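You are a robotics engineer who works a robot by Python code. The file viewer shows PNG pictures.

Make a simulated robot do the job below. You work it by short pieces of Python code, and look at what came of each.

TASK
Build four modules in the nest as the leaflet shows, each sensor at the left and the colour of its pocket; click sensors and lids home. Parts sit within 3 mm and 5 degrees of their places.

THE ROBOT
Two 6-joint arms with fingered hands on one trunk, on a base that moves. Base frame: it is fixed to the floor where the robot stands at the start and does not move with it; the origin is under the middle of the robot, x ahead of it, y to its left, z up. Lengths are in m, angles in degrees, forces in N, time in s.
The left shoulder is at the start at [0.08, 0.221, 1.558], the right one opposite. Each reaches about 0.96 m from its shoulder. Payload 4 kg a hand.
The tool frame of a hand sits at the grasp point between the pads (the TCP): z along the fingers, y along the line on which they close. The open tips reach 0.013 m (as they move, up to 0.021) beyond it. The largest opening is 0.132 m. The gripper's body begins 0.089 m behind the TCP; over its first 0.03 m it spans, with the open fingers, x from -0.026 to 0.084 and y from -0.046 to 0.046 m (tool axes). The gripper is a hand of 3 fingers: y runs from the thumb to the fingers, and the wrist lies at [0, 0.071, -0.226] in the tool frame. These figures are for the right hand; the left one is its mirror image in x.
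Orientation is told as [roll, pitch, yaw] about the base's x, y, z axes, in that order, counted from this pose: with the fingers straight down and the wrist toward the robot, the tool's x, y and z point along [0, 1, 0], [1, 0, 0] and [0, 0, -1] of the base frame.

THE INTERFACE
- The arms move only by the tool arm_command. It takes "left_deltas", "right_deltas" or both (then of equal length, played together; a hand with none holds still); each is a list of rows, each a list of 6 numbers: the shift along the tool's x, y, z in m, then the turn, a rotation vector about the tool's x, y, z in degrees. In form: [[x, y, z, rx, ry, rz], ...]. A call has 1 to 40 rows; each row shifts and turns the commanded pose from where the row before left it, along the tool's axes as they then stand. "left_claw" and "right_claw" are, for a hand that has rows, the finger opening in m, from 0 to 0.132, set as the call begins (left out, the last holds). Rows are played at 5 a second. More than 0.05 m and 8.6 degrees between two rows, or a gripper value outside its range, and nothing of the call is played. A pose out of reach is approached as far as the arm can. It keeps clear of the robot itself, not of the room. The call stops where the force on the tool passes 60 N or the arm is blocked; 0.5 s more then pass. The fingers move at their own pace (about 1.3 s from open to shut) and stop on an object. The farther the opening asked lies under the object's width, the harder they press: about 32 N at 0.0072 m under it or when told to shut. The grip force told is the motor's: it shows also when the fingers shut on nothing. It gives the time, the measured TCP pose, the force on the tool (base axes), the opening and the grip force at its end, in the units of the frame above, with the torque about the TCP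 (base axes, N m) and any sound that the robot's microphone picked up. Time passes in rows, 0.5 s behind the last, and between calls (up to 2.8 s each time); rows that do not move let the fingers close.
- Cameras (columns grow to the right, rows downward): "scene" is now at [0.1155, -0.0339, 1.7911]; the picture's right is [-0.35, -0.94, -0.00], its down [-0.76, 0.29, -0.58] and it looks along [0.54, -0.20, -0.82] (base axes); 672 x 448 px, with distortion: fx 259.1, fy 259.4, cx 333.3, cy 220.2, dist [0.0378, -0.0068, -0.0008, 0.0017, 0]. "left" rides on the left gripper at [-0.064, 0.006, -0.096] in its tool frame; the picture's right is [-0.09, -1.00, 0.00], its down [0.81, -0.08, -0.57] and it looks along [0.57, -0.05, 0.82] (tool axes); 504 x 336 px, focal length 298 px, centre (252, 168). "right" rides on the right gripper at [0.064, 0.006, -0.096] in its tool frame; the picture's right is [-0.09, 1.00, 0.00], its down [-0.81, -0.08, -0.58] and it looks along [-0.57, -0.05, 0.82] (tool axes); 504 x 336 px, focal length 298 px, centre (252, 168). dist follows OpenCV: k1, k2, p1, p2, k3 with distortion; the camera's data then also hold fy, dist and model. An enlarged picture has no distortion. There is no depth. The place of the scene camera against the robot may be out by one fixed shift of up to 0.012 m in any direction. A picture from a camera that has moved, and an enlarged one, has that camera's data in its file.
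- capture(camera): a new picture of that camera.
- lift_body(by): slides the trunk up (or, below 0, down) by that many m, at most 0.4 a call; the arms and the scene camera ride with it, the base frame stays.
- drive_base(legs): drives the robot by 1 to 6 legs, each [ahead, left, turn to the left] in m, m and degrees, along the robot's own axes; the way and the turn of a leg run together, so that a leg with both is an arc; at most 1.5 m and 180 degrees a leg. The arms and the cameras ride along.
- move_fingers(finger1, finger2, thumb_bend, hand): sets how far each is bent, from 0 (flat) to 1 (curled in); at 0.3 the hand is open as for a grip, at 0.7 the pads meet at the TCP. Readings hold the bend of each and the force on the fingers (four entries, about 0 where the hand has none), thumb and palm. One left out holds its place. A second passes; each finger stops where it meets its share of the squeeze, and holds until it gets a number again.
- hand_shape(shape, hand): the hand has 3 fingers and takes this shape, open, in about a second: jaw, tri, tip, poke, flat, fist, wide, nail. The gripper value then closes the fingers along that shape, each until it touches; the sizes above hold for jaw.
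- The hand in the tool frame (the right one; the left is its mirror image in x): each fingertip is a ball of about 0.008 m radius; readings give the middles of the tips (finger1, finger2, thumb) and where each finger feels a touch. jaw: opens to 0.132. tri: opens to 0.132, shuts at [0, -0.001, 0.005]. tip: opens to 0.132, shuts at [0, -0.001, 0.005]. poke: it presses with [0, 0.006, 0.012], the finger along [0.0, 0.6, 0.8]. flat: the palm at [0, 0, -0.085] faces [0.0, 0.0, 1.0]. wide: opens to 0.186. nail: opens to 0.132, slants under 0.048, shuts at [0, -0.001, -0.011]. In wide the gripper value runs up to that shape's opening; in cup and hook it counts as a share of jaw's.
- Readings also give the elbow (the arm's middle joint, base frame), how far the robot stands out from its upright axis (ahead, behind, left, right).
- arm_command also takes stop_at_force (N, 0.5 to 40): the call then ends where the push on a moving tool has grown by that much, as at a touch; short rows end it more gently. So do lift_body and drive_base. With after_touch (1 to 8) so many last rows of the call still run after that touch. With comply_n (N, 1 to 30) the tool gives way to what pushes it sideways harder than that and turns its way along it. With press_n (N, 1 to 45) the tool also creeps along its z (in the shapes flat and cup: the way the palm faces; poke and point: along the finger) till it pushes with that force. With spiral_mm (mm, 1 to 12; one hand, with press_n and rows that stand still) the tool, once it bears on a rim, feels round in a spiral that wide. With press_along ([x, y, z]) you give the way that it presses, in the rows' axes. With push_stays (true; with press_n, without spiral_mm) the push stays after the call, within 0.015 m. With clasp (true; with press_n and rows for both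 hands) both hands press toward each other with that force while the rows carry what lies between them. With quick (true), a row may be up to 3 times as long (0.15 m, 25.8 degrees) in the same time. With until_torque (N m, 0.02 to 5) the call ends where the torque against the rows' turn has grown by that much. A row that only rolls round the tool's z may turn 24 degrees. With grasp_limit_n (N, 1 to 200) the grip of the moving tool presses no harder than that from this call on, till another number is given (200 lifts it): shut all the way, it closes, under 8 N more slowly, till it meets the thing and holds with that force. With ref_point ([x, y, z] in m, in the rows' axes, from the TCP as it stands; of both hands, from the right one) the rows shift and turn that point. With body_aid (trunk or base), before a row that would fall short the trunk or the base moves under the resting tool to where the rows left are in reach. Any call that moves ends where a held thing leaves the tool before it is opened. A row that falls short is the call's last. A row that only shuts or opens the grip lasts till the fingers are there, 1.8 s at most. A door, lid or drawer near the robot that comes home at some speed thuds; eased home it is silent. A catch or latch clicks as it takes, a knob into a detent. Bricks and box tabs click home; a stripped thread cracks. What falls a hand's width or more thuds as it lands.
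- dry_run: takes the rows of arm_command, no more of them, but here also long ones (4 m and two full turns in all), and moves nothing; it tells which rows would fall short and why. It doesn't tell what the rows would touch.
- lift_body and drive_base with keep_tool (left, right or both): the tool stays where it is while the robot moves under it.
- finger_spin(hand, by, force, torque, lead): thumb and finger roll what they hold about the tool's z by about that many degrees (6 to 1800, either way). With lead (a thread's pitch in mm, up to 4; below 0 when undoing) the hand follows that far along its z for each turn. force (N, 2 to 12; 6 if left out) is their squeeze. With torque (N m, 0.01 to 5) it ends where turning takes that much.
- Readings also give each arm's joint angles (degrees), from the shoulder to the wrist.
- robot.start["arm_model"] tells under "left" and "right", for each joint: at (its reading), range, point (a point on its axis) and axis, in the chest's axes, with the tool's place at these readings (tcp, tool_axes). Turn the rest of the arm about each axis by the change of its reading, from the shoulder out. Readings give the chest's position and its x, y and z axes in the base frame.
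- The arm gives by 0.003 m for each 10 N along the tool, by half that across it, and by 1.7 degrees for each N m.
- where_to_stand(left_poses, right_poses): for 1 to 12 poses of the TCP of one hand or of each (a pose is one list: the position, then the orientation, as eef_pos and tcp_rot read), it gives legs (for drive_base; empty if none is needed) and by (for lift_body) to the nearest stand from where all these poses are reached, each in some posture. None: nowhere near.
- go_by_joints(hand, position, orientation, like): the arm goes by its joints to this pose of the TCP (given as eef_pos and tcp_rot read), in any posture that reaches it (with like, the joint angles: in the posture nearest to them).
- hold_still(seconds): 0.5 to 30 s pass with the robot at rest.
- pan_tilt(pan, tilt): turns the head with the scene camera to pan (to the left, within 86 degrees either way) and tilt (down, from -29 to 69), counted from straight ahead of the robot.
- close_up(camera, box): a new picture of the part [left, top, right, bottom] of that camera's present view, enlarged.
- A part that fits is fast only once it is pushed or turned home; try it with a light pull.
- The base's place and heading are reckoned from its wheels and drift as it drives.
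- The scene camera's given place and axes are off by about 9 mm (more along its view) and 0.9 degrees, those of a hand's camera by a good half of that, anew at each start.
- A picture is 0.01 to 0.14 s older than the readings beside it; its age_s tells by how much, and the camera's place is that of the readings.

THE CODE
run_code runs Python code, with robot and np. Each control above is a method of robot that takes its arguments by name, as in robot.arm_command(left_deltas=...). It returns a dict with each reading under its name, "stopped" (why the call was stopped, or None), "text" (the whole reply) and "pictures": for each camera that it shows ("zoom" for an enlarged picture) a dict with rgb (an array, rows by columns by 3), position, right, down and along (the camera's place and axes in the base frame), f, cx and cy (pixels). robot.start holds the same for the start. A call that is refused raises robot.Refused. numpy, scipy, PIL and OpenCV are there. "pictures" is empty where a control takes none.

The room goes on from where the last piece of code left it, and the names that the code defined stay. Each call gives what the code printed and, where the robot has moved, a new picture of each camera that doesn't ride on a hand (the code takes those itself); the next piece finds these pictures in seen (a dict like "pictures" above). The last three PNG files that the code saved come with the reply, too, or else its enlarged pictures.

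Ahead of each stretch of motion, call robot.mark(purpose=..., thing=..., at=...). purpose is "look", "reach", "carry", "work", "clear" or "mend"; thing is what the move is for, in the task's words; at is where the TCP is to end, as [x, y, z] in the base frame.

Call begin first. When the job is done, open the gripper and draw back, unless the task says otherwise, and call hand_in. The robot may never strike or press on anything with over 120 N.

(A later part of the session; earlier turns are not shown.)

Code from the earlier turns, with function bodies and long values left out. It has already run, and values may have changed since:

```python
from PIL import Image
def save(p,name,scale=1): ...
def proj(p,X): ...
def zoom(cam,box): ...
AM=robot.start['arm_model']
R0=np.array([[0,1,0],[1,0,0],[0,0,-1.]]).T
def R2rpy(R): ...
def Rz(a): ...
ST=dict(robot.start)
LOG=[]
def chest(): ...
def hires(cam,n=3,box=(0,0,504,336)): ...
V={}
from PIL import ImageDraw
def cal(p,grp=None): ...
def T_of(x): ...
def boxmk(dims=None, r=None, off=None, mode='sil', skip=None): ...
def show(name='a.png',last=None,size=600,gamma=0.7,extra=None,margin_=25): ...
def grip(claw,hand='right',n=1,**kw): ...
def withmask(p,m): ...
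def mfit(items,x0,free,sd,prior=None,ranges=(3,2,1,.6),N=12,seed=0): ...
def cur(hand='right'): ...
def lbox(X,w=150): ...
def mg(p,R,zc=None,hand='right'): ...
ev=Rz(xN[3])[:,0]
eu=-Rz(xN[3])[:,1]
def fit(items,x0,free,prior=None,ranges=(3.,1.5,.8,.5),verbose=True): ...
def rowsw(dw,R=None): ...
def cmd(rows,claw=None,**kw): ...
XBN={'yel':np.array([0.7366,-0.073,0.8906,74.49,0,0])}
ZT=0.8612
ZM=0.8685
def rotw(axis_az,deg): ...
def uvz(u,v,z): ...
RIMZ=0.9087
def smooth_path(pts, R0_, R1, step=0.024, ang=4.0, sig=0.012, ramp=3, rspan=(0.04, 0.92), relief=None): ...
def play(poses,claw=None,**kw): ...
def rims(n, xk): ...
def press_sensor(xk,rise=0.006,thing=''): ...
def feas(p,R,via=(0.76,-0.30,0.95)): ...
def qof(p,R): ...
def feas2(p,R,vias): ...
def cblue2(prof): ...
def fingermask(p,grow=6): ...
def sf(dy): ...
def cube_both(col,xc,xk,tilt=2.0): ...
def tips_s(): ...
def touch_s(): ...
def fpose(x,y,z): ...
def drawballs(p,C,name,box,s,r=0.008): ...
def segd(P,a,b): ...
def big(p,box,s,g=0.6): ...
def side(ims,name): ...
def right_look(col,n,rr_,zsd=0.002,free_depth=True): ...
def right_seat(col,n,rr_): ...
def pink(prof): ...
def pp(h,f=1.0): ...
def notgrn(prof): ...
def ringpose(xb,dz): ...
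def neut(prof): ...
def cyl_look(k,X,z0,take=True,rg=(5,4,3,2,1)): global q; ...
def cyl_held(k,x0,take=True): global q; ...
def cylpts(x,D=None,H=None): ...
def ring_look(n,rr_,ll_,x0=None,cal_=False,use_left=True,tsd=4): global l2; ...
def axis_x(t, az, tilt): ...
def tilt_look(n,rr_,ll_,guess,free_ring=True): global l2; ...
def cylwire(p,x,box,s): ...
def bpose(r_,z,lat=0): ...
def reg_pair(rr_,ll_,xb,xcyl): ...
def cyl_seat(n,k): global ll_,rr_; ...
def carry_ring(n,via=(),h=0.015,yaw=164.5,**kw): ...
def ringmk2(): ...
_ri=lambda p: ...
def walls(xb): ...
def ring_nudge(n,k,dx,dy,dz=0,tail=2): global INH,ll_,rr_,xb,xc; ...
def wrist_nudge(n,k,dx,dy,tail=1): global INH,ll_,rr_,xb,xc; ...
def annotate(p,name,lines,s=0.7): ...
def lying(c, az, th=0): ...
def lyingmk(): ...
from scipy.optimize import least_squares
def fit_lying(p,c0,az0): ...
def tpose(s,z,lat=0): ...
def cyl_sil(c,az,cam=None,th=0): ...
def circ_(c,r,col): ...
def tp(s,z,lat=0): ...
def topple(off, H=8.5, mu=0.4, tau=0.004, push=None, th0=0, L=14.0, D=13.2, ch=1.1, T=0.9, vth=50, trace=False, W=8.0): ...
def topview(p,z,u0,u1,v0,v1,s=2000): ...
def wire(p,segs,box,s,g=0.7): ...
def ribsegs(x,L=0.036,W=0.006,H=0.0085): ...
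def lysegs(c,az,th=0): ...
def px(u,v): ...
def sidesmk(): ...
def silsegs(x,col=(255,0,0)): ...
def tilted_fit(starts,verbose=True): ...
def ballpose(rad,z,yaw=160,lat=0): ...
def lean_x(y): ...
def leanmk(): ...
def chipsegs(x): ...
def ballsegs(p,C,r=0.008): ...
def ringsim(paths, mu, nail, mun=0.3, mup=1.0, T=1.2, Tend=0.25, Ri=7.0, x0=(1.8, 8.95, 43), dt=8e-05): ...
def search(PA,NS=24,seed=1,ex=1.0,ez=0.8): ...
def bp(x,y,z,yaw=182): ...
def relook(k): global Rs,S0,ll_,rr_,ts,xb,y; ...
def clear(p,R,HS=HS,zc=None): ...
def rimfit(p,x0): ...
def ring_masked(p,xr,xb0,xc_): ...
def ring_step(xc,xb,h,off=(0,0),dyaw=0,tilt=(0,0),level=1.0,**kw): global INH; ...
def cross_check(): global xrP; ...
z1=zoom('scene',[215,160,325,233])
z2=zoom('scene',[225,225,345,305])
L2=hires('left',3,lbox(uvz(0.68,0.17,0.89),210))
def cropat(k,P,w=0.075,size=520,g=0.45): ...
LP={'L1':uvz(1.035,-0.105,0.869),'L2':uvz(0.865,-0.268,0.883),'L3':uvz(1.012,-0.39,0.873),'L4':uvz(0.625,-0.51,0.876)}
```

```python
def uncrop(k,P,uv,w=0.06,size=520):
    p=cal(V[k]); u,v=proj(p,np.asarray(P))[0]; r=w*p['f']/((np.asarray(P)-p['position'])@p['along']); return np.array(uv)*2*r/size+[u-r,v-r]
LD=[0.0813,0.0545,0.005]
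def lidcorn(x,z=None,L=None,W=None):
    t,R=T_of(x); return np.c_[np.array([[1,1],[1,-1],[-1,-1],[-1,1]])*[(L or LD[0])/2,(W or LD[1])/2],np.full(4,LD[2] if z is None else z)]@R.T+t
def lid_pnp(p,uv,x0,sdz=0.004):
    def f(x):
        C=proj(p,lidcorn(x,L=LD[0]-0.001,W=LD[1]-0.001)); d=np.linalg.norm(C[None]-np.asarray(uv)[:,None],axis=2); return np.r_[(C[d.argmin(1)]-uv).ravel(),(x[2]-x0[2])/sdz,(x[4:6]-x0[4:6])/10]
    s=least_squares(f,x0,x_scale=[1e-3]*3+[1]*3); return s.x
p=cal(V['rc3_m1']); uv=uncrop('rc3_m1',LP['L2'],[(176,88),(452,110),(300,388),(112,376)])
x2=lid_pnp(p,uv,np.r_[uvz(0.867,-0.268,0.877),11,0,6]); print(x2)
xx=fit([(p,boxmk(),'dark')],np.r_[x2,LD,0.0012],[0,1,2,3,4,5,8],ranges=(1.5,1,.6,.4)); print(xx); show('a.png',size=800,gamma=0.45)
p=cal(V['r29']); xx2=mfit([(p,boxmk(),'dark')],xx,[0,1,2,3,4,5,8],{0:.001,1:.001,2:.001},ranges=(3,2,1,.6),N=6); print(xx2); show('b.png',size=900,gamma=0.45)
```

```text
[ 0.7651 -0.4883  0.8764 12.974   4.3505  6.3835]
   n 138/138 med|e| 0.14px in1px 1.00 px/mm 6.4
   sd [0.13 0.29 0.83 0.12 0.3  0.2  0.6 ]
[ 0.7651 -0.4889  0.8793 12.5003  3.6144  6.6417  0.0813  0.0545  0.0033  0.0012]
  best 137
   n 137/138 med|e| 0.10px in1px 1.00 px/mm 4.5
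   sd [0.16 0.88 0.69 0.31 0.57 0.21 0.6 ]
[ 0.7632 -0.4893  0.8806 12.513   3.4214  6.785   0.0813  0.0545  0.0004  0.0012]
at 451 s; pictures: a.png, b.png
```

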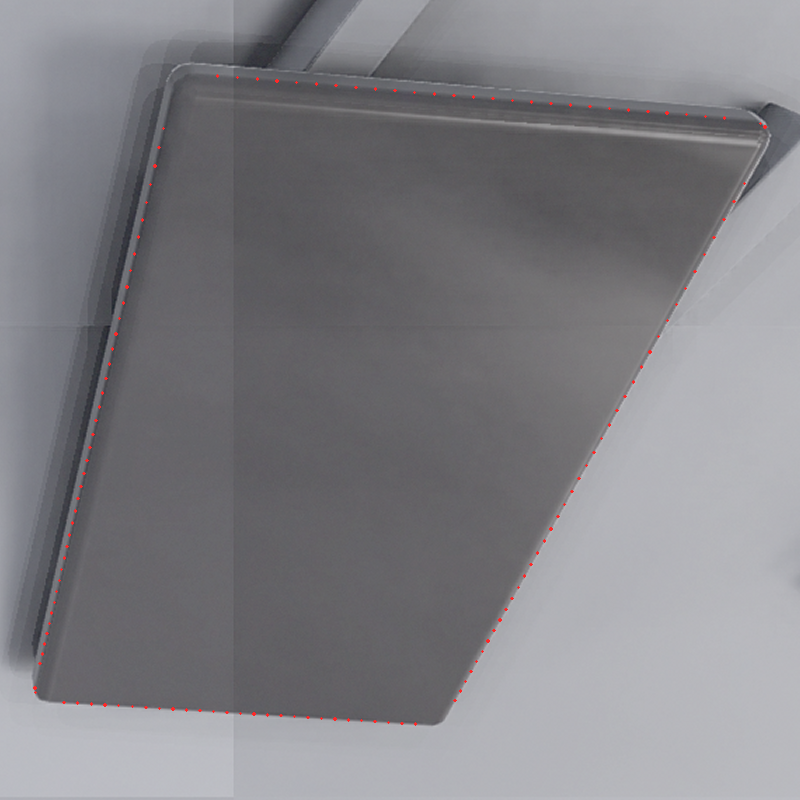

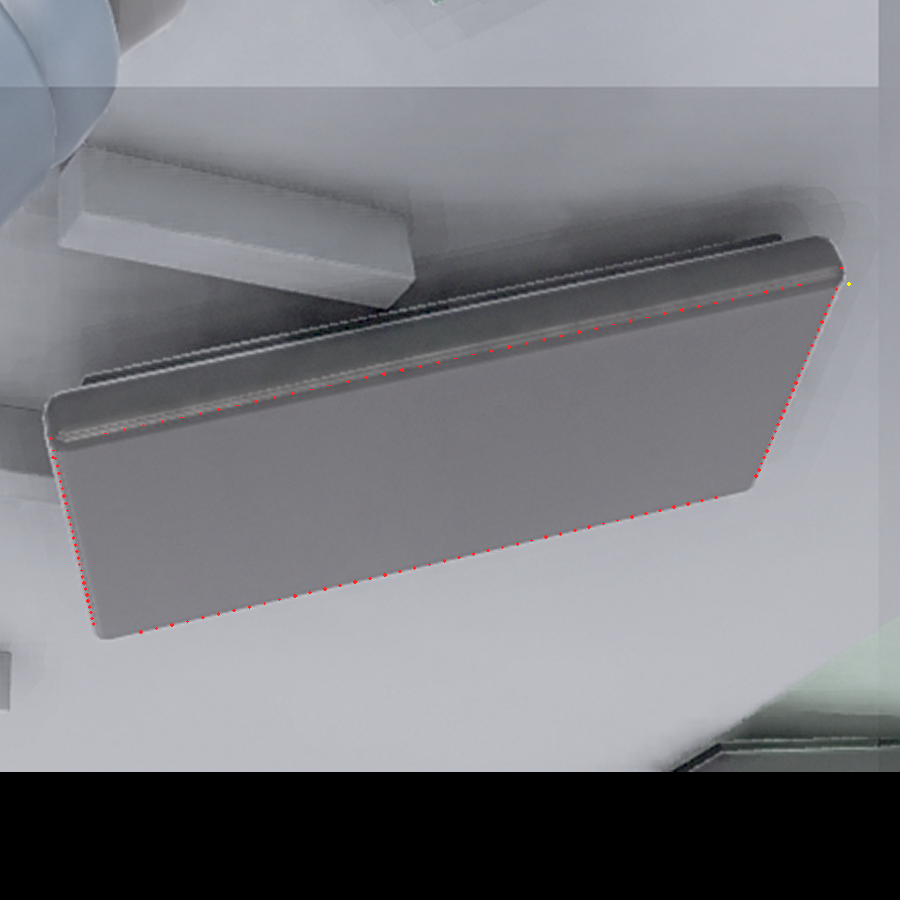

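```python
def rect_(x,L,W,z):
    t,R=T_of(x); return np.c_[np.array([[1,1],[1,-1],[-1,-1],[-1,1],[1,1]])*[L/2,W/2],np.full(5,z)]@R.T+t
def topx(xx): t,R=T_of(xx); return np.r_[t+R[:,2]*xx[8],xx[3:6]]
def lidsegs(x,T=0.006,PL=0.0745,PW=0.0477,PH=0.004,L=0.0813,W=0.0545): return [(rect_(x,L,W,0),(255,0,0)),(rect_(x,L,W,-T),(255,255,0)),(rect_(x,PL,PW,-T-PH),(0,255,255))]
def wirefit(p,x,segs,s=None,g=0.45,size=1100):
    uv=np.vstack([proj(p,a) for a,_ in segs]); lo=np.maximum(uv.min(0)-15,0).astype(int); hi=np.minimum(uv.max(0)+15,p['rgb'].shape[1::-1]).astype(int); return wire(p,segs,(*lo,*hi),s or size/max(hi-lo),g)
p=cal(V['r29']); xA=topx(xx2); wirefit(p,xA,lidsegs(xA),size=1400).save('a.png')
p=cal(V['rc3_m1']); xB=topx(xx); wirefit(p,xB,lidsegs(xB),size=1000).save('b.png'); print(xA,xB)
```

```text
[ 0.7632 -0.4893  0.881  12.513   3.4214  6.785 ] [ 0.7655 -0.4891  0.8826 12.5003  3.6144  6.6417]
at 451 s; pictures: a.png, b.png
```

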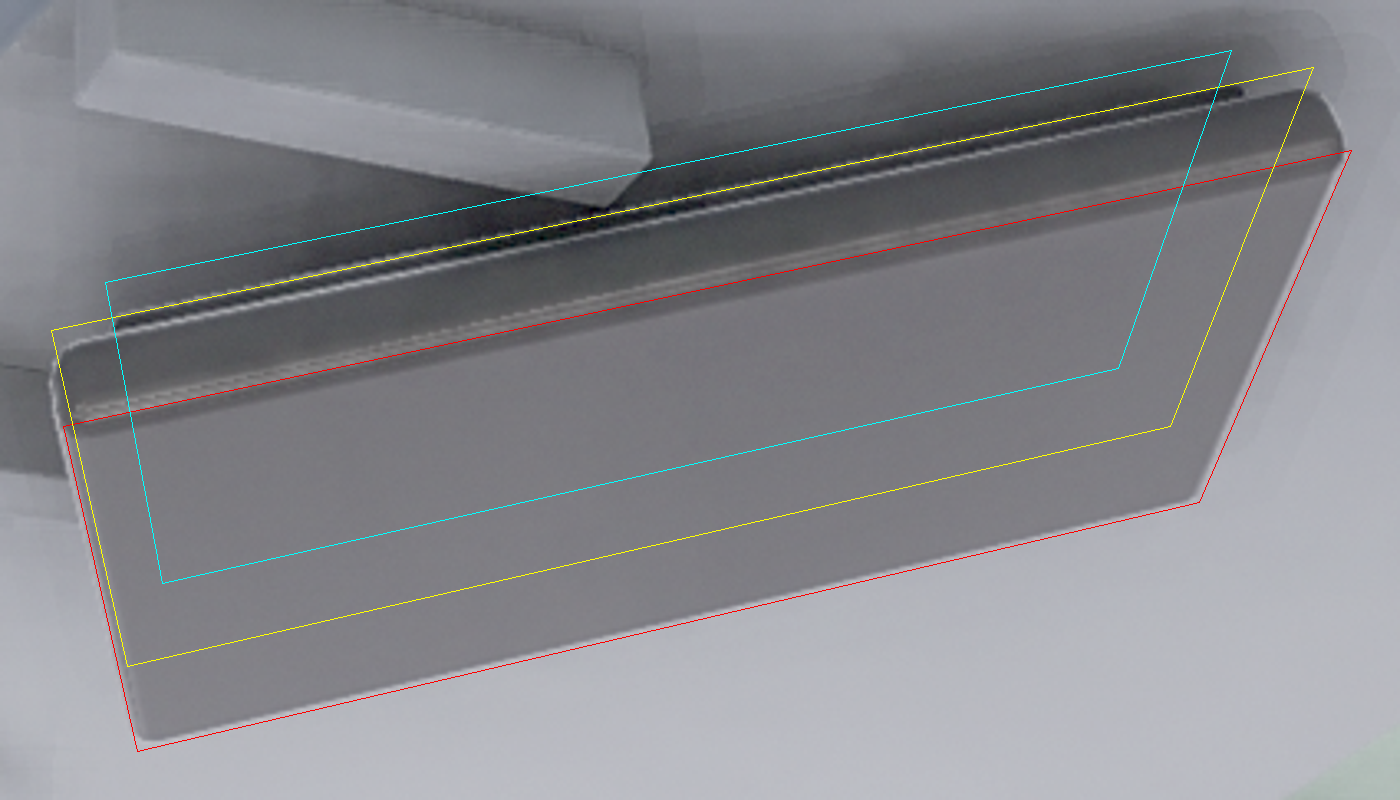

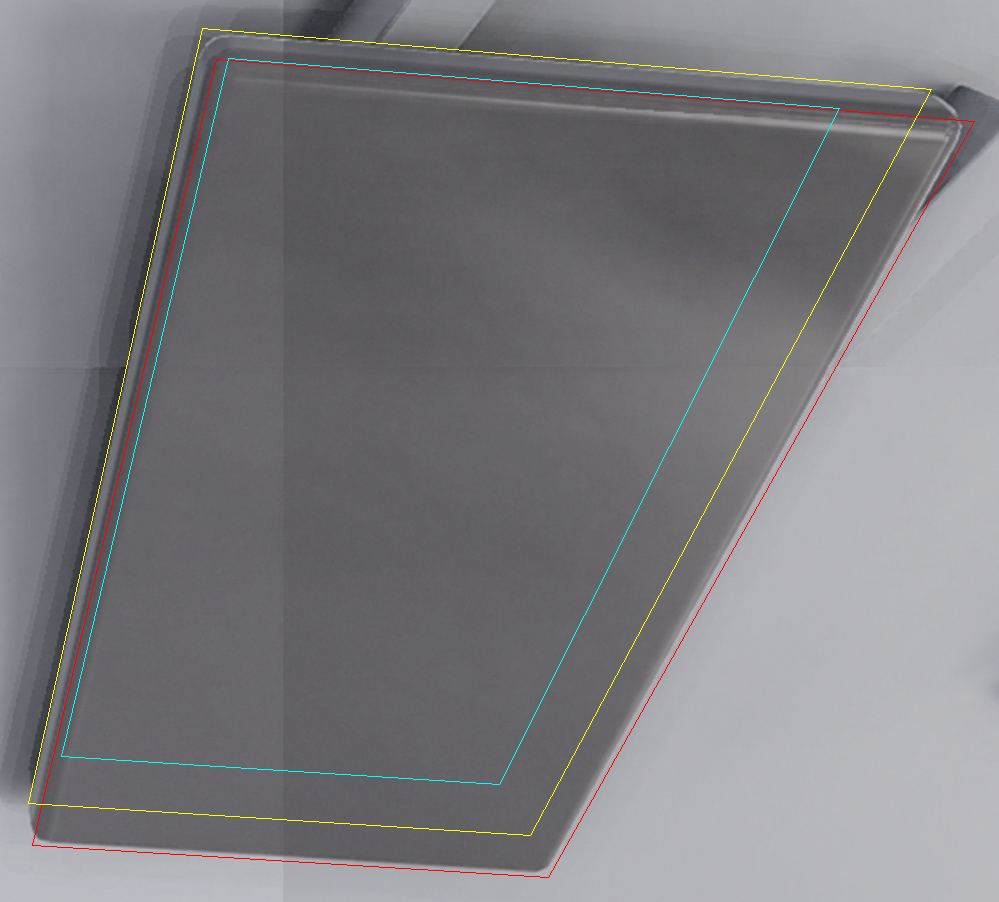

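```python
LT=0.0053; LPH=0.0024
def lidmk(): return boxmk(dims=(0.0813,0.0545,LT),r=0.0012,off=(0,0,-LT))   # x = pose of the top face's middle
def lid_from(k,P,uv,x0):
    p=cal(V[k]); uv=uncrop(k,P,uv)
    def f(x):
        C=proj(p,lidcorn(x,z=-0.0003,L=0.0802,W=0.0534)); d=np.linalg.norm(C[None]-np.asarray(uv)[:,None],axis=2); return np.r_[(C[d.argmin(1)]-uv).ravel(),(x[2]-x0[2])/0.002,(x[4:6]-x0[4:6])/3]
    return p,least_squares(f,x0,x_scale=[1e-3]*3+[1]*3).x
XL={}
p,x=lid_from('r6',LP['L1'],[(220,160),(490,262),(352,404),(88,322)],np.r_[uvz(1.032,-0.102,ZT+0.0077),91.6,0,0]); XL['L1']=x; ims=[wirefit(p,x,lidsegs(x,LT,PH=LPH),size=500)]
p=cal(V['rc3_m5']); x=np.r_[uvz(1.012,-0.39,ZT+0.0115),-15.4,0,6]
p=cal(V['rc3_lost']); ims.append(wirefit(p,x,lidsegs(x,LT,PH=LPH),size=500))
p=cal(V['r37']); x=np.r_[uvz(0.63,-0.512,ZM+0.0077),84,0,0]; ims.append(wirefit(p,x,lidsegs(x,LT,PH=LPH),size=500))
side(ims,'a.png'); print(XL)
J=np.array([[l['right_opening'],*np.array(l['right_fingertips'])[:,1:].ravel()] for l in LOG if l.get('right_fingertips') and abs(l['right_fingertips'][0][1]-l['right_fingertips'][1][1])<0.004 and abs(l['right_fingertips'][0][1]+l['right_fingertips'][2][1])<0.01])
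J=J[np.argsort(J[:,0])]; print((np.unique(J.round(3),axis=0)*1000).round(0))
print(AM['right']['range'], chest()[0])
```

```text
{'L1': array([ 0.9751, -0.362 ,  0.8687, 93.774 ,  0.3994, -0.7838])}
[[  8.  11.   5.  12.   5. -13.   4.]
 [  8.  12.   5.  10.   6. -12.   4.]
 [  9.  12.   5.  12.   5. -13.   4.]
 [  9.  12.   5.  12.   5. -12.   3.]
 [  9.  12.   5.  14.   5. -12.   4.]
 [  9.  13.   4.  13.   5. -15.   5.]
 [  9.  13.   5.  11.   5. -14.   4.]
 [ 10.  12.   4.  15.   4. -11.   3.]
 [ 10.  12.   5.  12.   5. -13.   4.]
 [ 10.  13.   5.  15.   4. -10.   3.]
 [ 10.  13.   5.  16.   5. -14.   4.]
 [ 11.  14.   4.  11.   5. -14.   4.]
 [ 12.  14.   5.  15.   4. -12.   4.]
 [ 14.  15.   5.  18.   6. -11.   2.]
 [ 17.  16.   5.  13.   4. -14.   3.]
 [ 18.  17.   4.  17.   5. -18.   4.]
 [ 18.  17.   5.  17.   5. -18.   3.]
 [ 19.  17.   5.  17.   5. -18.   3.]
 [ 20.  17.   5.  19.   6. -16.   2.]
 [ 20.  18.   5.  19.   6. -20.   4.]
 [ 21.  17.   5.  17.   6. -18.   3.]
 [ 21.  18.   5.  20.   5. -19.   4.]
 [ 22.  17.   6.  20.   4. -16.   3.]
 [ 25.  20.   5.  20.   5. -22.   3.]
 [ 26.  21.   6.  20.   5. -22.   3.]
 [ 27.  21.   5.  20.   4. -22.   4.]
 [ 28.  21.   6.  21.   5. -22.   5.]
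 [ 32.  22.   4.  22.   5. -22.   3.]
 [ 49.  31.   5.  32.   4. -34.   4.]
 [ 50.  31.   5.  32.   4. -34.   4.]
 [ 50.  33.   5.  32.   5. -34.   3.]
 [ 50.  33.   5.  33.   6. -35.   4.]
 [ 51.  33.   5.  33.   6. -32.   3.]
 [ 51.  34.   6.  34.   4. -32.   2.]
 [ 51.  34.   6.  34.   4. -31.   3.]
 [ 76.  46.   5.  46.   5. -48.   4.]
 [ 77.  47.   4.  46.   5. -48.   4.]
 [ 78.  47.   6.  47.   4. -49.   4.]
 [ 80.  46.   5.  47.   6. -49.   4.]
 [ 80.  48.   4.  48.   5. -49.   4.]
 [ 84.  50.   6.  50.   6. -52.   4.]
 [ 85.  50.   5.  50.   4. -52.   5.]
 [ 86.  50.   5.  50.   5. -52.   5.]
 [ 93.  55.   4.  55.   4. -58.   4.]
 [101.  57.   5.  58.   5. -59.   5.]
 [101.  58.   5.  58.   5. -58.   4.]
 [132.  74.   5.  74.   5. -75.   4.]
 [132.  74.   5.  74.   6. -75.   4.]]
[[-107.0, 107.0], [-66.0, 124.0], [0.0, 0.0], [2.0, 147.0], [-164.0, 164.0], [-115.0, 115.0], [-172.0, 172.0]] [ 0.3495 -0.0595  1.5859]
at 451 s; pictures: a.png
```

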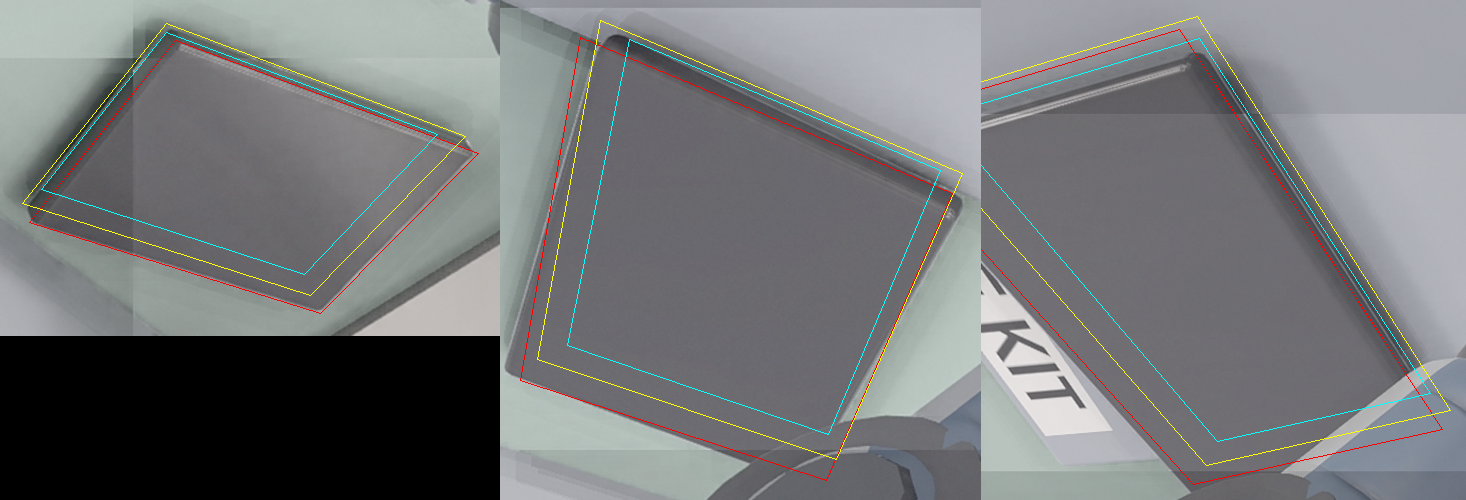

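```python
def lid_fit(p,x0,free=(0,1,2,3,4,5),sd=None,prior=None,ranges=(2.5,1.5,1,.6),N=8,kind='any',mask=None):
    m=fingermask(p,5) if mask is None else mask
    return mfit([(withmask(p,m),lidmk(),kind)],x0,list(free),sd or {0:.0015,1:.0015,3:1},prior=prior,ranges=ranges,N=N)
ims=[]
p=cal(V['rc3_m1']); XL['L2']=lid_fit(p,np.r_[0.7655,-0.4891,0.8826,12.5,3.5,6.7],sd={0:.0004,1:.0004},ranges=(1,.6,.4)); ims.append(wirefit(p,None,lidsegs(XL['L2'],LT,PH=LPH),size=500))
p=cal(V['rc3_lost']); x=np.r_[uvz(1.014,-0.392,ZT+0.0105),-15.4,0,4]; XL['L3']=lid_fit(p,x,prior={2:(x[2],.002),4:(0,2),5:(4,2)},N=12,ranges=(3,2,1,.6)); ims.append(wirefit(p,None,lidsegs(XL['L3'],LT,PH=LPH),size=500))
p=cal(V['r37']); x=np.r_[uvz(0.629,-0.516,ZM+0.0077),84,0,0]; XL['L4']=lid_fit(p,x,free=(0,1,3),N=12,ranges=(3,2,1,.6)); ims.append(wirefit(p,None,lidsegs(XL['L4'],LT,PH=LPH),size=500))
side(ims,'a.png')
for n,x in XL.items(): print(n,x.round(4),round(x[:3]@eu,3),round(x[:3]@ev,3))
def lidgrip(x,turn,dz=0.0015,lean=0,along=0):
    # turn: +90 or -90 from the long axis (0/180: across the length); tips dz above the top face
    t,R=T_of(x); Rh=R@Rz(turn)@rotw(0,lean)@R0; return t+R@np.array([along,0,dz])-Rh@np.array([0,0,0.0047]),Rh
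for zc in (1.586,1.55,1.50):
    print('chest',zc)
    for n,x in XL.items():
        for turn in (90,-90,0,180):
            pG,RG=lidgrip(x,turn); print('  ',n,turn,'yaw',R2rpy(RG)[2].round(0),clear(pG,RG,zc=zc),'up',mg(pG+[0,0,0.04],RG,zc))
    for n in ('red','yel','blue','pur'):
        x=np.r_[XBN[n][:2],RIMZ+LT,74.58,0,0]; print('  ',n,[(turn,mg(*lidgrip(x,turn),zc),mg(lidgrip(x,turn)[0]+[0,0,0.025],lidgrip(x,turn)[1],zc)) for turn in (90,-90,0,180)])
```

```text
best 151
   n 153/154 med|e| 0.08px in1px 0.97 px/mm 6.4
   sd [0.06 0.1  0.19 0.12 0.27 0.18]
  best 140
   n 144/154 med|e| 0.17px in1px 0.95 px/mm 4.6
   sd [0.27 0.16 0.34 0.14 0.43 0.18]
  best 84
   n 84/154 med|e| 0.30px in1px 0.93 px/mm 5.3
   sd [0.09 0.11 0.24]
L1 [ 0.9751 -0.362   0.8687 93.774   0.3994 -0.7838] 1.036 -0.09
L2 [ 0.7652 -0.4896  0.8832 12.5093  3.6105  6.6678] 0.868 -0.269
L3 [  0.8736  -0.646    0.8729 -19.4006  -0.2528   6.1517] 1.014 -0.391
L4 [ 0.4684 -0.6663  0.8762 83.5064  0.      0.    ] 0.629 -0.518
chest 1.586
   L1 90 yaw -176.0 right wall 405(15) back wall -0(11) 20(j6,el51) up 15(j6,el63)
   L1 -90 yaw 4.0 right wall 479(7) back wall -68(7) X0.782 up X0.758
   L1 0 yaw 94.0 right wall 456(11) back wall 22(7) X0.719 up 42(j5,el44)
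   L1 180 yaw -86.0 right wall 389(7) back wall -30(1) X0.745 up X0.720
   L2 90 yaw 102.0 right wall 272(0) back wall 172(7) 50(j5,el80) up 44(j5,el88)
   L2 -90 yaw -78.0 right wall 217(7) back wall 107(7) 4(j5,el55) up -4(j5,el66)
   L2 0 yaw 13.0 right wall 302(11) back wall 78(7) 4(j5,el54) up -4(j5,el65)
   L2 180 yaw -167.0 right wall 246(7) back wall 149(0) 50(j5,el81) up 44(j5,el89)
   L3 90 yaw 71.0 right wall 153(11) back wall -6(7) X0.750 up X0.725
   L3 -90 yaw -109.0 right wall 86(7) back wall -13(0) X0.788 up X0.764
   L3 0 yaw -19.0 right wall 152(7) back wall -71(7) X0.823 up X0.800
   L3 180 yaw 161.0 right wall 132(0) back wall 14(11) 29(j3,el31) up 24(j6,el48)
   L4 90 yaw 174.0 right wall 2(1) back wall 406(11) 6(j0,el74) up 6(j0,el83)
   L4 -90 yaw -6.0 right wall 41(7) back wall 340(7) 22(j5,el69) up 17(j5,el79)
   L4 0 yaw 84.0 right wall 27(11) back wall 420(7) 11(j6,el85) up 9(j6,el94)
   L4 180 yaw -96.0 right wall -40(7) back wall 381(1) 2(j5,el56) up -6(j5,el67)
   red [(90, '44(j5,el76)', '40(j5,el81)'), (-90, '11(j5,el58)', '7(j5,el64)'), (0, '3(j5,el50)', '-2(j5,el57)'), (180, '38(j6,el81)', '35(j6,el86)')]
   yel [(90, '48(j5,el95)', '44(j5,el100)'), (-90, '1(j5,el80)', '-3(j5,el85)'), (0, '-2(j5,el79)', '-6(j5,el84)'), (180, '51(j3,el96)', '46(j3,el101)')]
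   blue [(90, '34(j5,el81)', '31(j5,el86)'), (-90, '14(j5,el73)', '10(j5,el78)'), (0, '-4(j5,el62)', '-8(j5,el68)'), (180, '20(j6,el90)', '19(j6,el95)')]
   pur [(90, '36(j5,el100)', '33(j5,el104)'), (-90, '7(j5,el92)', '3(j5,el97)'), (0, '-8(j5,el87)', '-12(j5,el92)'), (180, '35(j6,el104)', '33(j6,el109)')]
chest 1.55
   L1 90 yaw -176.0 right wall 404(15) back wall -0(11) 16(j6,el62) up 13(j6,el71)
   L1 -90 yaw 4.0 right wall 479(7) back wall -68(7) X0.760 up X0.737
   L1 0 yaw 94.0 right wall 444(15) back wall 22(7) 41(j3,el43) up 35(j5,el55)
   L1 180 yaw -86.0 right wall 389(7) back wall -30(1) X0.722 up 23(j5,el41)
   L2 90 yaw 102.0 right wall 272(0) back wall 172(7) 44(j5,el87) up 39(j5,el95)
   L2 -90 yaw -78.0 right wall 217(7) back wall 107(7) -3(j5,el65) up -10(j5,el74)
   L2 0 yaw 13.0 right wall 302(11) back wall 78(7) -3(j5,el64) up -9(j5,el73)
   L2 180 yaw -167.0 right wall 246(7) back wall 149(0) 44(j5,el88) up 39(j5,el95)
   L3 90 yaw 71.0 right wall 153(11) back wall -6(7) X0.728 up 35(j3,el37)
   L3 -90 yaw -109.0 right wall 86(7) back wall -13(0) X0.767 up X0.744
   L3 0 yaw -19.0 right wall 152(7) back wall -71(7) X0.802 up X0.780
   L3 180 yaw 161.0 right wall 132(0) back wall 14(11) 25(j6,el47) up 21(j6,el58)
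   L4 90 yaw 174.0 right wall 2(1) back wall 406(11) 6(j0,el82) up 6(j0,el90)
   L4 -90 yaw -6.0 right wall 41(7) back wall 340(7) 17(j5,el78) up 12(j5,el86)
   L4 0 yaw 84.0 right wall 27(11) back wall 420(7) 9(j6,el93) up 8(j6,el100)
   L4 180 yaw -96.0 right wall -40(7) back wall 381(1) -6(j5,el66) up -13(j5,el75)
   red [(90, '39(j5,el83)', '36(j5,el88)'), (-90, '6(j5,el67)', '2(j5,el72)'), (0, '-4(j5,el60)', '-9(j5,el66)'), (180, '34(j6,el88)', '32(j6,el93)')]
   yel [(90, '43(j5,el102)', '39(j5,el106)'), (-90, '-4(j5,el87)', '-8(j5,el92)'), (0, '-8(j5,el86)', '-12(j5,el91)'), (180, '44(j3,el103)', '39(j3,el108)')]
   blue [(90, '29(j5,el88)', '26(j5,el93)'), (-90, '9(j5,el80)', '5(j5,el85)'), (0, '-10(j5,el71)', '-15(j5,el76)'), (180, '18(j6,el97)', '17(j6,el101)')]
   pur [(90, '32(j5,el106)', '29(j5,el111)'), (-90, '2(j5,el99)', '-2(j5,el103)'), (0, '-14(j5,el94)', '-18(j5,el98)'), (180, '32(j6,el111)', '30(j6,el115)')]
chest 1.5
   L1 90 yaw -176.0 right wall 404(15) back wall -0(11) 12(j6,el73) up 10(j6,el81)
   L1 -90 yaw 4.0 right wall 479(7) back wall -68(7) X0.732 up -1(j5,el32)
   L1 0 yaw 94.0 right wall 439(15) back wall 22(7) 34(j5,el58) up 28(j5,el67)
   L1 180 yaw -86.0 right wall 389(7) back wall -30(1) 21(j5,el45) up 14(j5,el56)
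   L2 90 yaw 102.0 right wall 272(0) back wall 172(7) 37(j5,el96) up 32(j5,el103)
   L2 -90 yaw -78.0 right wall 217(7) back wall 107(7) -11(j5,el76) up -17(j5,el83)
   L2 0 yaw 13.0 right wall 302(11) back wall 78(7) -11(j5,el75) up -17(j5,el82)
   L2 180 yaw -167.0 right wall 246(7) back wall 149(0) 37(j5,el97) up 31(j5,el103)
   L3 90 yaw 71.0 right wall 153(11) back wall -6(7) 39(j3,el41) up 33(j5,el53)
   L3 -90 yaw -109.0 right wall 86(7) back wall -13(0) X0.739 up 19(j5,el23)
   L3 0 yaw -19.0 right wall 152(7) back wall -71(7) X0.775 up X0.755
   L3 180 yaw 161.0 right wall 132(0) back wall 14(11) 21(j6,el61) up 19(j6,el69)
   L4 90 yaw 174.0 right wall 2(1) back wall 406(11) 6(j0,el92) up 6(j0,el99)
   L4 -90 yaw -6.0 right wall 41(7) back wall 340(7) 10(j5,el87) up 5(j5,el94)
   L4 0 yaw 84.0 right wall 27(11) back wall 420(7) 7(j6,el102) up 6(j6,el109)
   L4 180 yaw -96.0 right wall -40(7) back wall 381(1) -15(j5,el77) up -21(j5,el84)
   red [(90, '32(j5,el92)', '29(j5,el96)'), (-90, '-2(j5,el76)', '-5(j5,el81)'), (0, '-13(j5,el71)', '-17(j5,el75)'), (180, '31(j6,el97)', '29(j6,el101)')]
   yel [(90, '36(j5,el110)', '32(j5,el114)'), (-90, '-11(j5,el96)', '-15(j5,el100)'), (0, '-15(j5,el95)', '-19(j5,el99)'), (180, '35(j3,el112)', '32(j3,el115)')]
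   blue [(90, '23(j5,el97)', '20(j5,el101)'), (-90, '2(j5,el89)', '-1(j5,el93)'), (0, '-19(j5,el80)', '-23(j5,el84)'), (180, '15(j6,el105)', '14(j6,el109)')]
   pur [(90, '25(j5,el115)', '22(j5,el119)'), (-90, '-5(j5,el107)', '-9(j5,el111)'), (0, '-22(j5,el102)', '-25(j5,el106)'), (180, '27(j3,el120)', '23(j3,el124)')]
at 451 s; pictures: a.png
```

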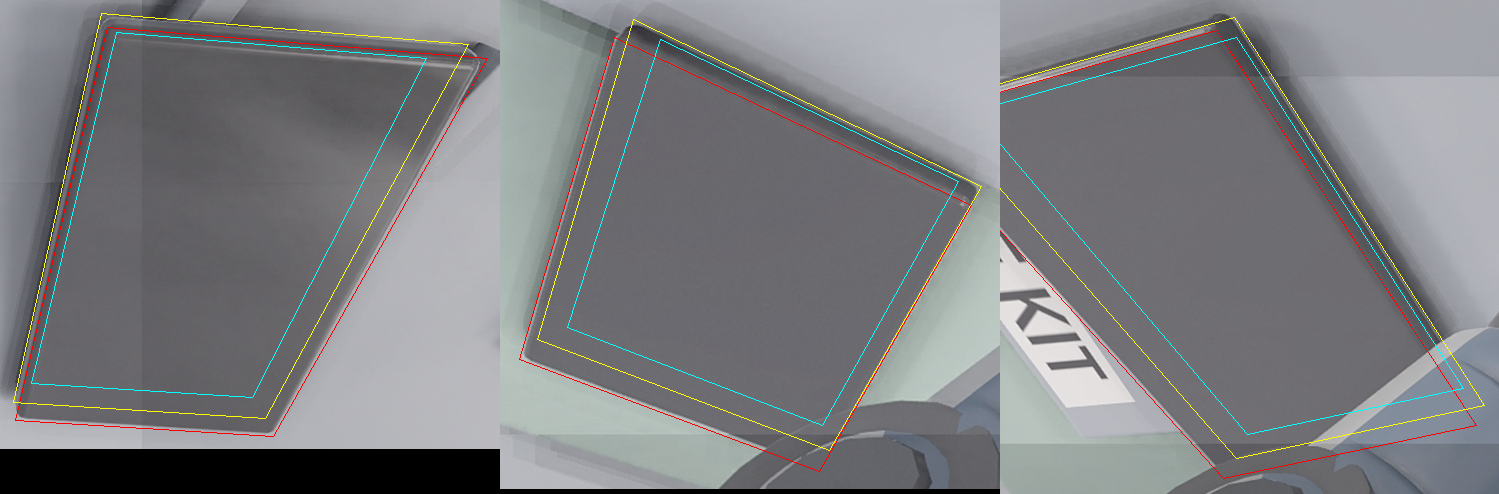

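```python
big(cal(V['r6']),(0,0,1512,1008),0.7,0.7).save('a.png'); big(cal(V['r1']),(0,0,1512,1008),0.7,0.7).save('b.png')
zs=zoom('scene',[255,105,375,185]); V['s_leaf']=zs; save(zs,'c.png',2)
```

```text
at 451 s; pictures: a.png, b.png, c.png
```

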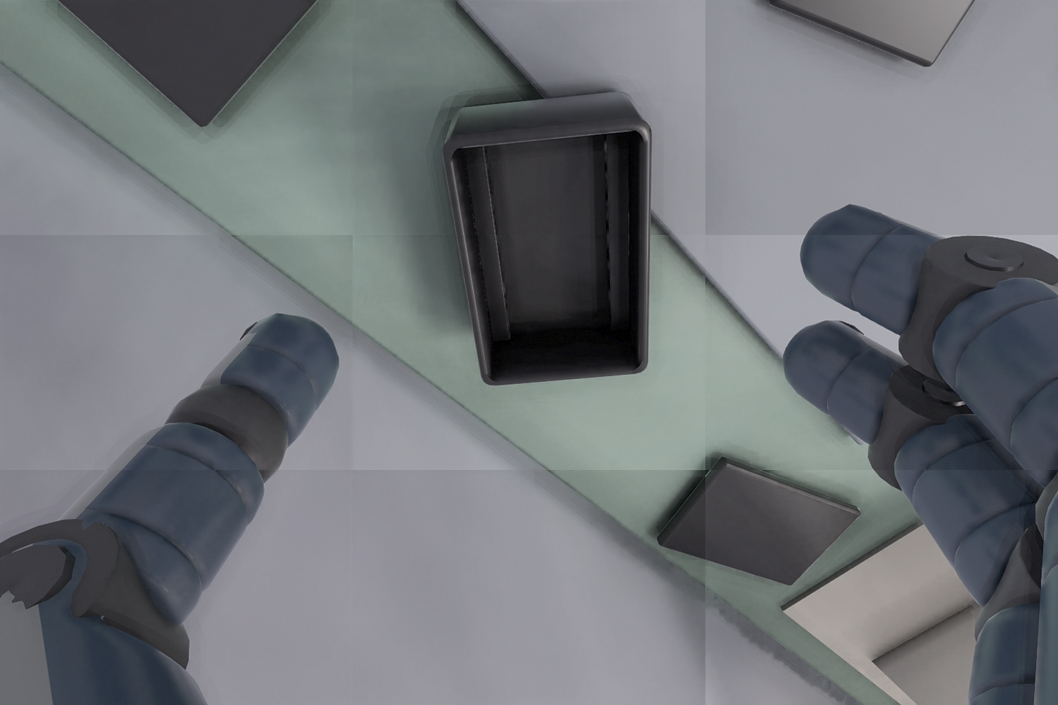

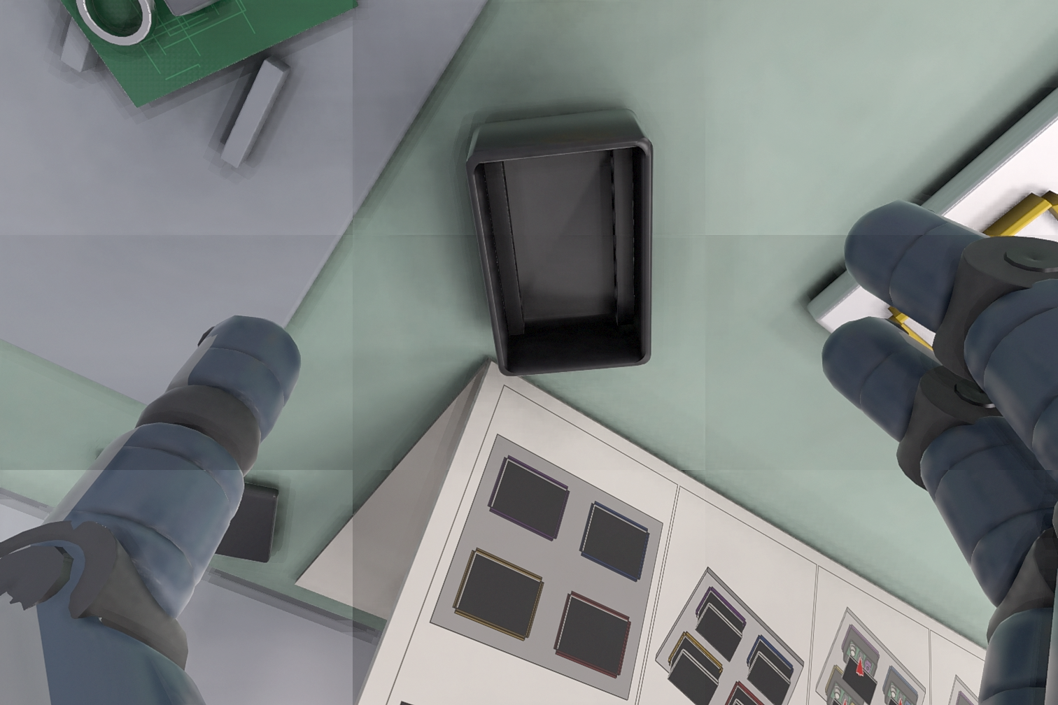

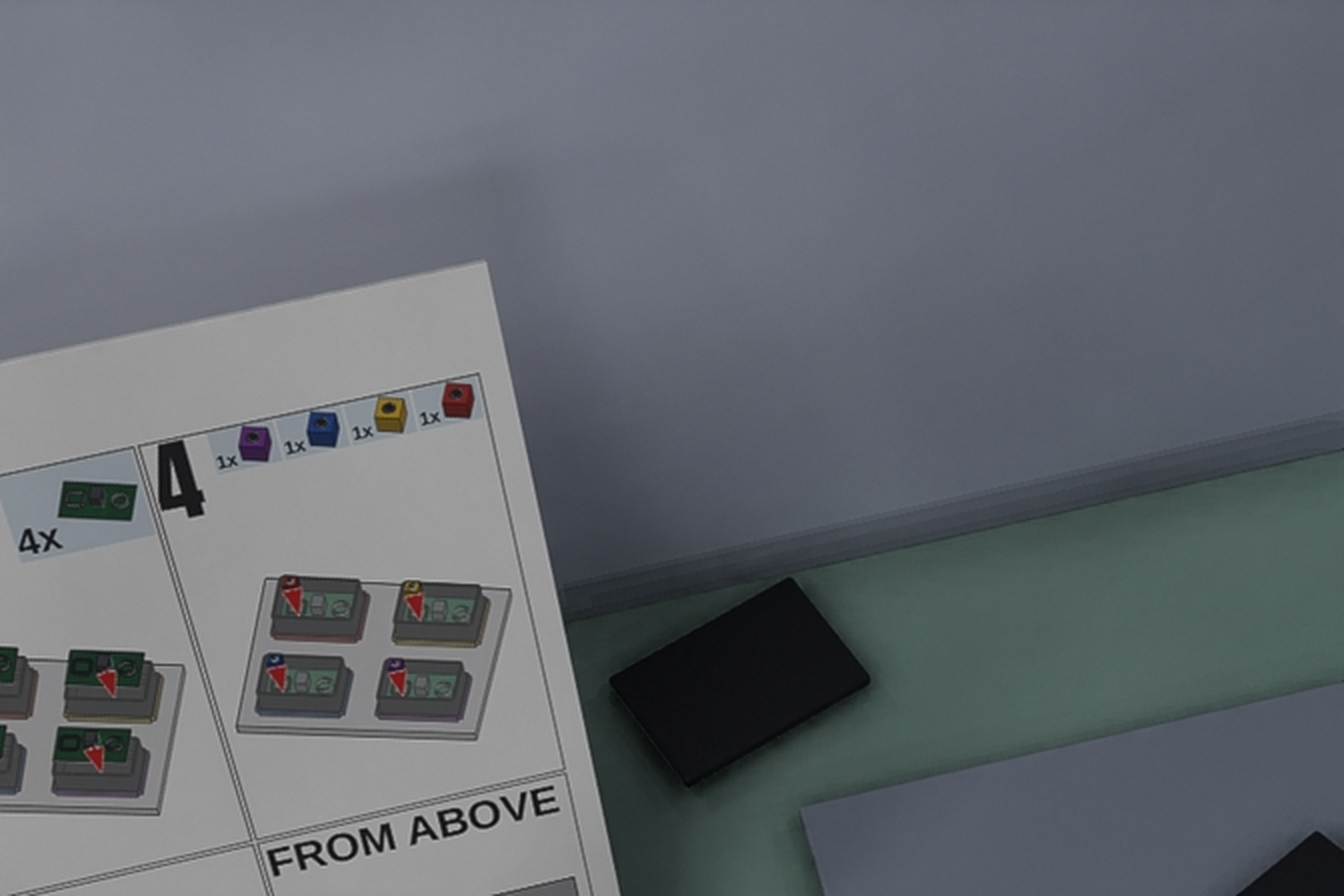

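```python
p0,R_=cur(); pG,RG=lidgrip(XL['L2'],90,dz=-0.0005); ph=pG+[0,0,0.025]
robot.mark(purpose='clear',thing='white cylinder',at=[float(a) for a in p0+[0,0,0.026]])
cmd(rowsw([[0,0,0.006],[0,0,0.010],[0,0,0.010]]))
p0,R_=cur(); robot.mark(purpose='reach',thing='lid',at=[float(a) for a in pG])
pts=[p0,np.r_[uvz(0.70,-0.02,0)[:2],0.95],np.r_[uvz(0.80,-0.19,0)[:2],0.94],ph+[0,0,0.012]+ev*0.01,ph]
poses=smooth_path(pts,R_,RG,step=0.04,ang=7,sig=0.016,ramp=2)
r=play(poses,claw=0.068,grasp_limit_n=200)
V['rL2_h']=hires('right',3); q=cal(V['rL2_h']); x=lid_fit(q,XL['L2'],prior={4:(3.6,1),5:(6.7,1)}); print(x); wirefit(q,None,lidsegs(x,LT,PH=LPH),size=900).save('a.png'); big(q,(0,0,1512,1008),0.7,0.6).save('b.png')
```

```text
t 452.2 stopped None | pos [0.6315, -0.0617, 0.9414] rot [-12.6, -7.8, 166.6] F [1.0, 0.7, 0.5] open 0.0173 grip 0.1 q [-47.7, -24.3, 0.0, 110.8, -27.5, -64.7, -102.3]
  extra {"right joints allow a turn about the tool's z of": [80.0, -40.0]}
  tips [[0.0113, 0.0156, 0.0058], [-0.0118, 0.1016, -0.0116], [-0.0003, -0.0157, 0.0047]] ff [0.0, 0.0, 0.1, 0.0, 0.0, 0.0]
rows 14 ik ((np.float64(31.9), 3, 4), array([  29.,   -0.,    0.,   85.,  -34.,  -69., -121.]))
t 455.5 stopped None | pos [0.7636, -0.4906, 0.9124] rot [6.6, -3.7, 102.2] F [-0.6, 0.1, 0.8] open 0.0677 grip 0.1 q [29.5, -1.4, 0.0, 86.1, -34.2, -68.8, -121.8]
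  extra {"right joints allow a turn about the tool's z of": [80.0, -40.0]}
  tips [[0.0125, 0.0419, 0.0044], [-0.0113, 0.0424, 0.0053], [0.0002, -0.0432, 0.0045]] ff [0.1, 0.1, 0.1, 0.1, 0.0, 0.0]
  best 151
   n 154/154 med|e| 0.30px in1px 0.95 px/mm 6.7
   sd [0.08 0.09 0.24 0.17 0.56 0.3 ]
[ 0.7649 -0.4897  0.8833 12.4088  3.4162  7.4609]
at 456 s; pictures: scene, a.png, b.png
```

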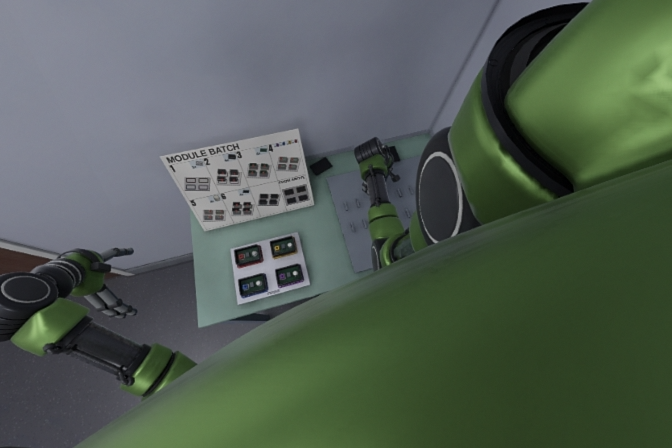

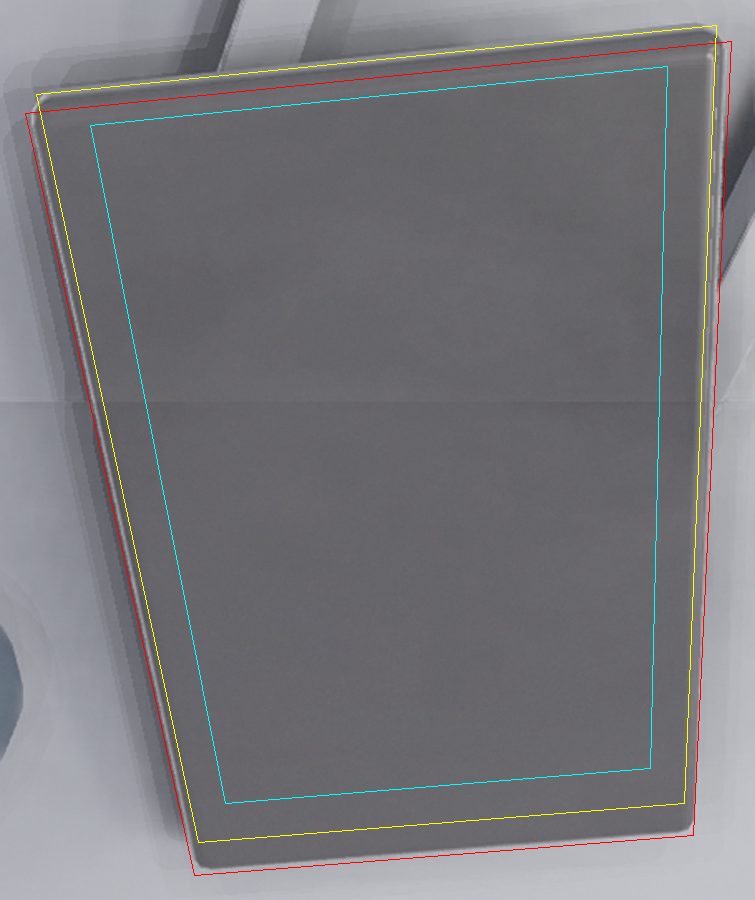

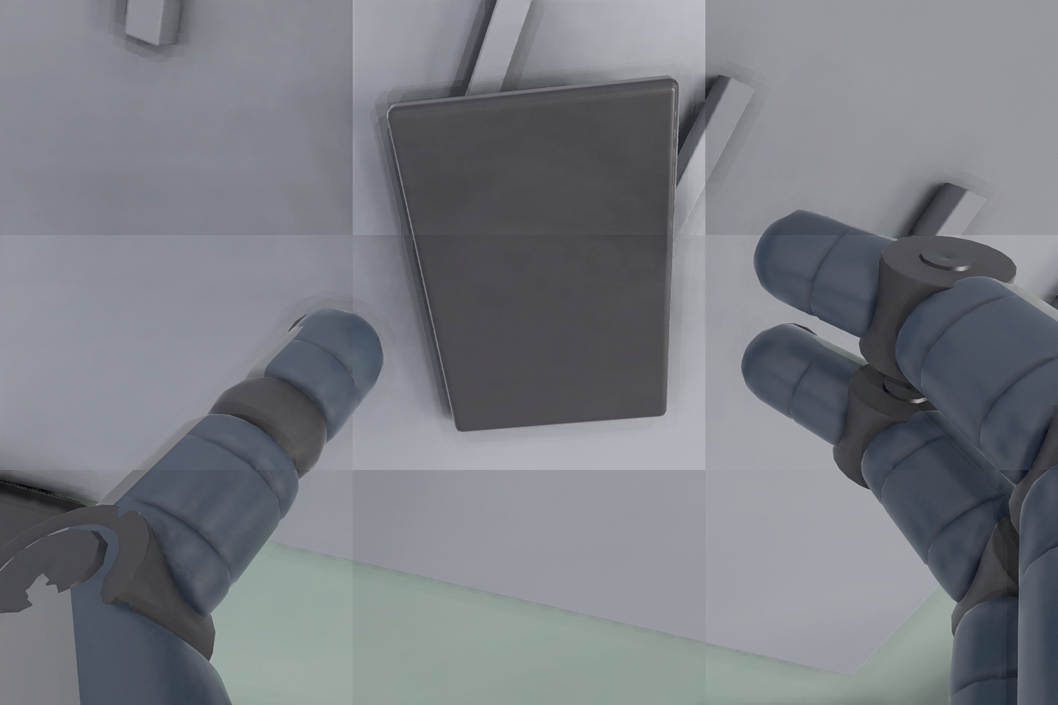

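```python
XL['L2']=np.r_[x[:4],3.5,7.0]; pG,RG=lidgrip(XL['L2'],90,dz=-0.0007,along=0.003); p0,R_=cur()
r=play([(pG+(p0-pG)*a,RG) for a in (0.65,0.3,0.1,0)]); S0=T_of(XL['L2'])
def tips3():
    p_,R_=cur(); return np.round((p_+np.array(ST['right_fingertips'])@R_.T-S0[0])@S0[1]*1000,1).tolist()
print(tips3(),touch_s())
if max(r['right_finger forces'])<1.5:
    r=grip(0.040,grasp_limit_n=12); print(tips3(),touch_s())
V['rL2_g']=hires('right',3); q=cal(V['rL2_g']); x=lid_fit(q,XL['L2'],prior={4:(3.5,2),5:(7,2)},ranges=(1.5,1,.6)); print(x); big(q,(0,0,1512,1008),0.7,0.6).save('b.png')
```

```text
rows 4 ik ((np.float64(47.4), 5, 0), array([  29.,    1.,    0.,   79.,  -36.,  -65., -118.]))
t 456.7 stopped None | pos [0.7677, -0.4897, 0.8858] rot [7.2, -3.3, 101.8] F [-1.2, -0.6, -1.1] open 0.0677 grip 0.1 q [28.9, 0.3, 0.0, 79.8, -36.2, -65.7, -117.9]
  extra {"right joints allow a turn about the tool's z of": [100.0, -40.0]}
  tips [[0.0125, 0.0419, 0.0044], [-0.0113, 0.0424, 0.0053], [0.0002, -0.0432, 0.0045]] ff [0.1, 0.0, 0.0, 0.1, 0.0, 0.0]
[[-9.8, 40.9, -0.9], [14.0, 41.2, -1.8], [2.0, -44.3, -0.8]] []
t 457.7 stopped None | pos [0.7678, -0.4897, 0.8859] rot [7.1, -3.2, 101.8] F [-0.7, -0.8, -0.2] open 0.0505 grip 11.9 q [28.9, 0.3, 0.0, 79.8, -36.2, -65.7, -117.9]
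  extra {'left_mean force': [-0.19, -0.07, 0.03], 'right_mean force': [0.09, 0.11, 0.11], 'right_touch': [[0.0118, 0.0285, 0.0052], [-0.0116, 0.0278, 0.0057], [0.0, -0.0274, 0.0037]], "right joints allow a turn about the tool's z of": [100.0, -40.0]}
  tips [[0.0118, 0.0341, 0.0056], [-0.0117, 0.0351, 0.0058], [0.0002, -0.0337, 0.0026]] ff [5.4, 5.7, 0.1, 0.0, 10.8, 0.1]
[[-8.9, 33.1, -2.0], [14.6, 34.0, -2.3], [2.2, -34.7, 1.1]] [array([-9. , 27.5, -1.6]), array([14.4, 26.7, -2.1]), array([  2.5, -28.4,   0. ])]
  best 124
   n 132/154 med|e| 0.22px in1px 0.92 px/mm 8.3
   sd [0.07 0.1  0.21 0.18 0.63 0.28]
[ 0.7643 -0.4904  0.8841 12.2208  2.7353  7.1849]
at 458 s; pictures: scene, b.png
```

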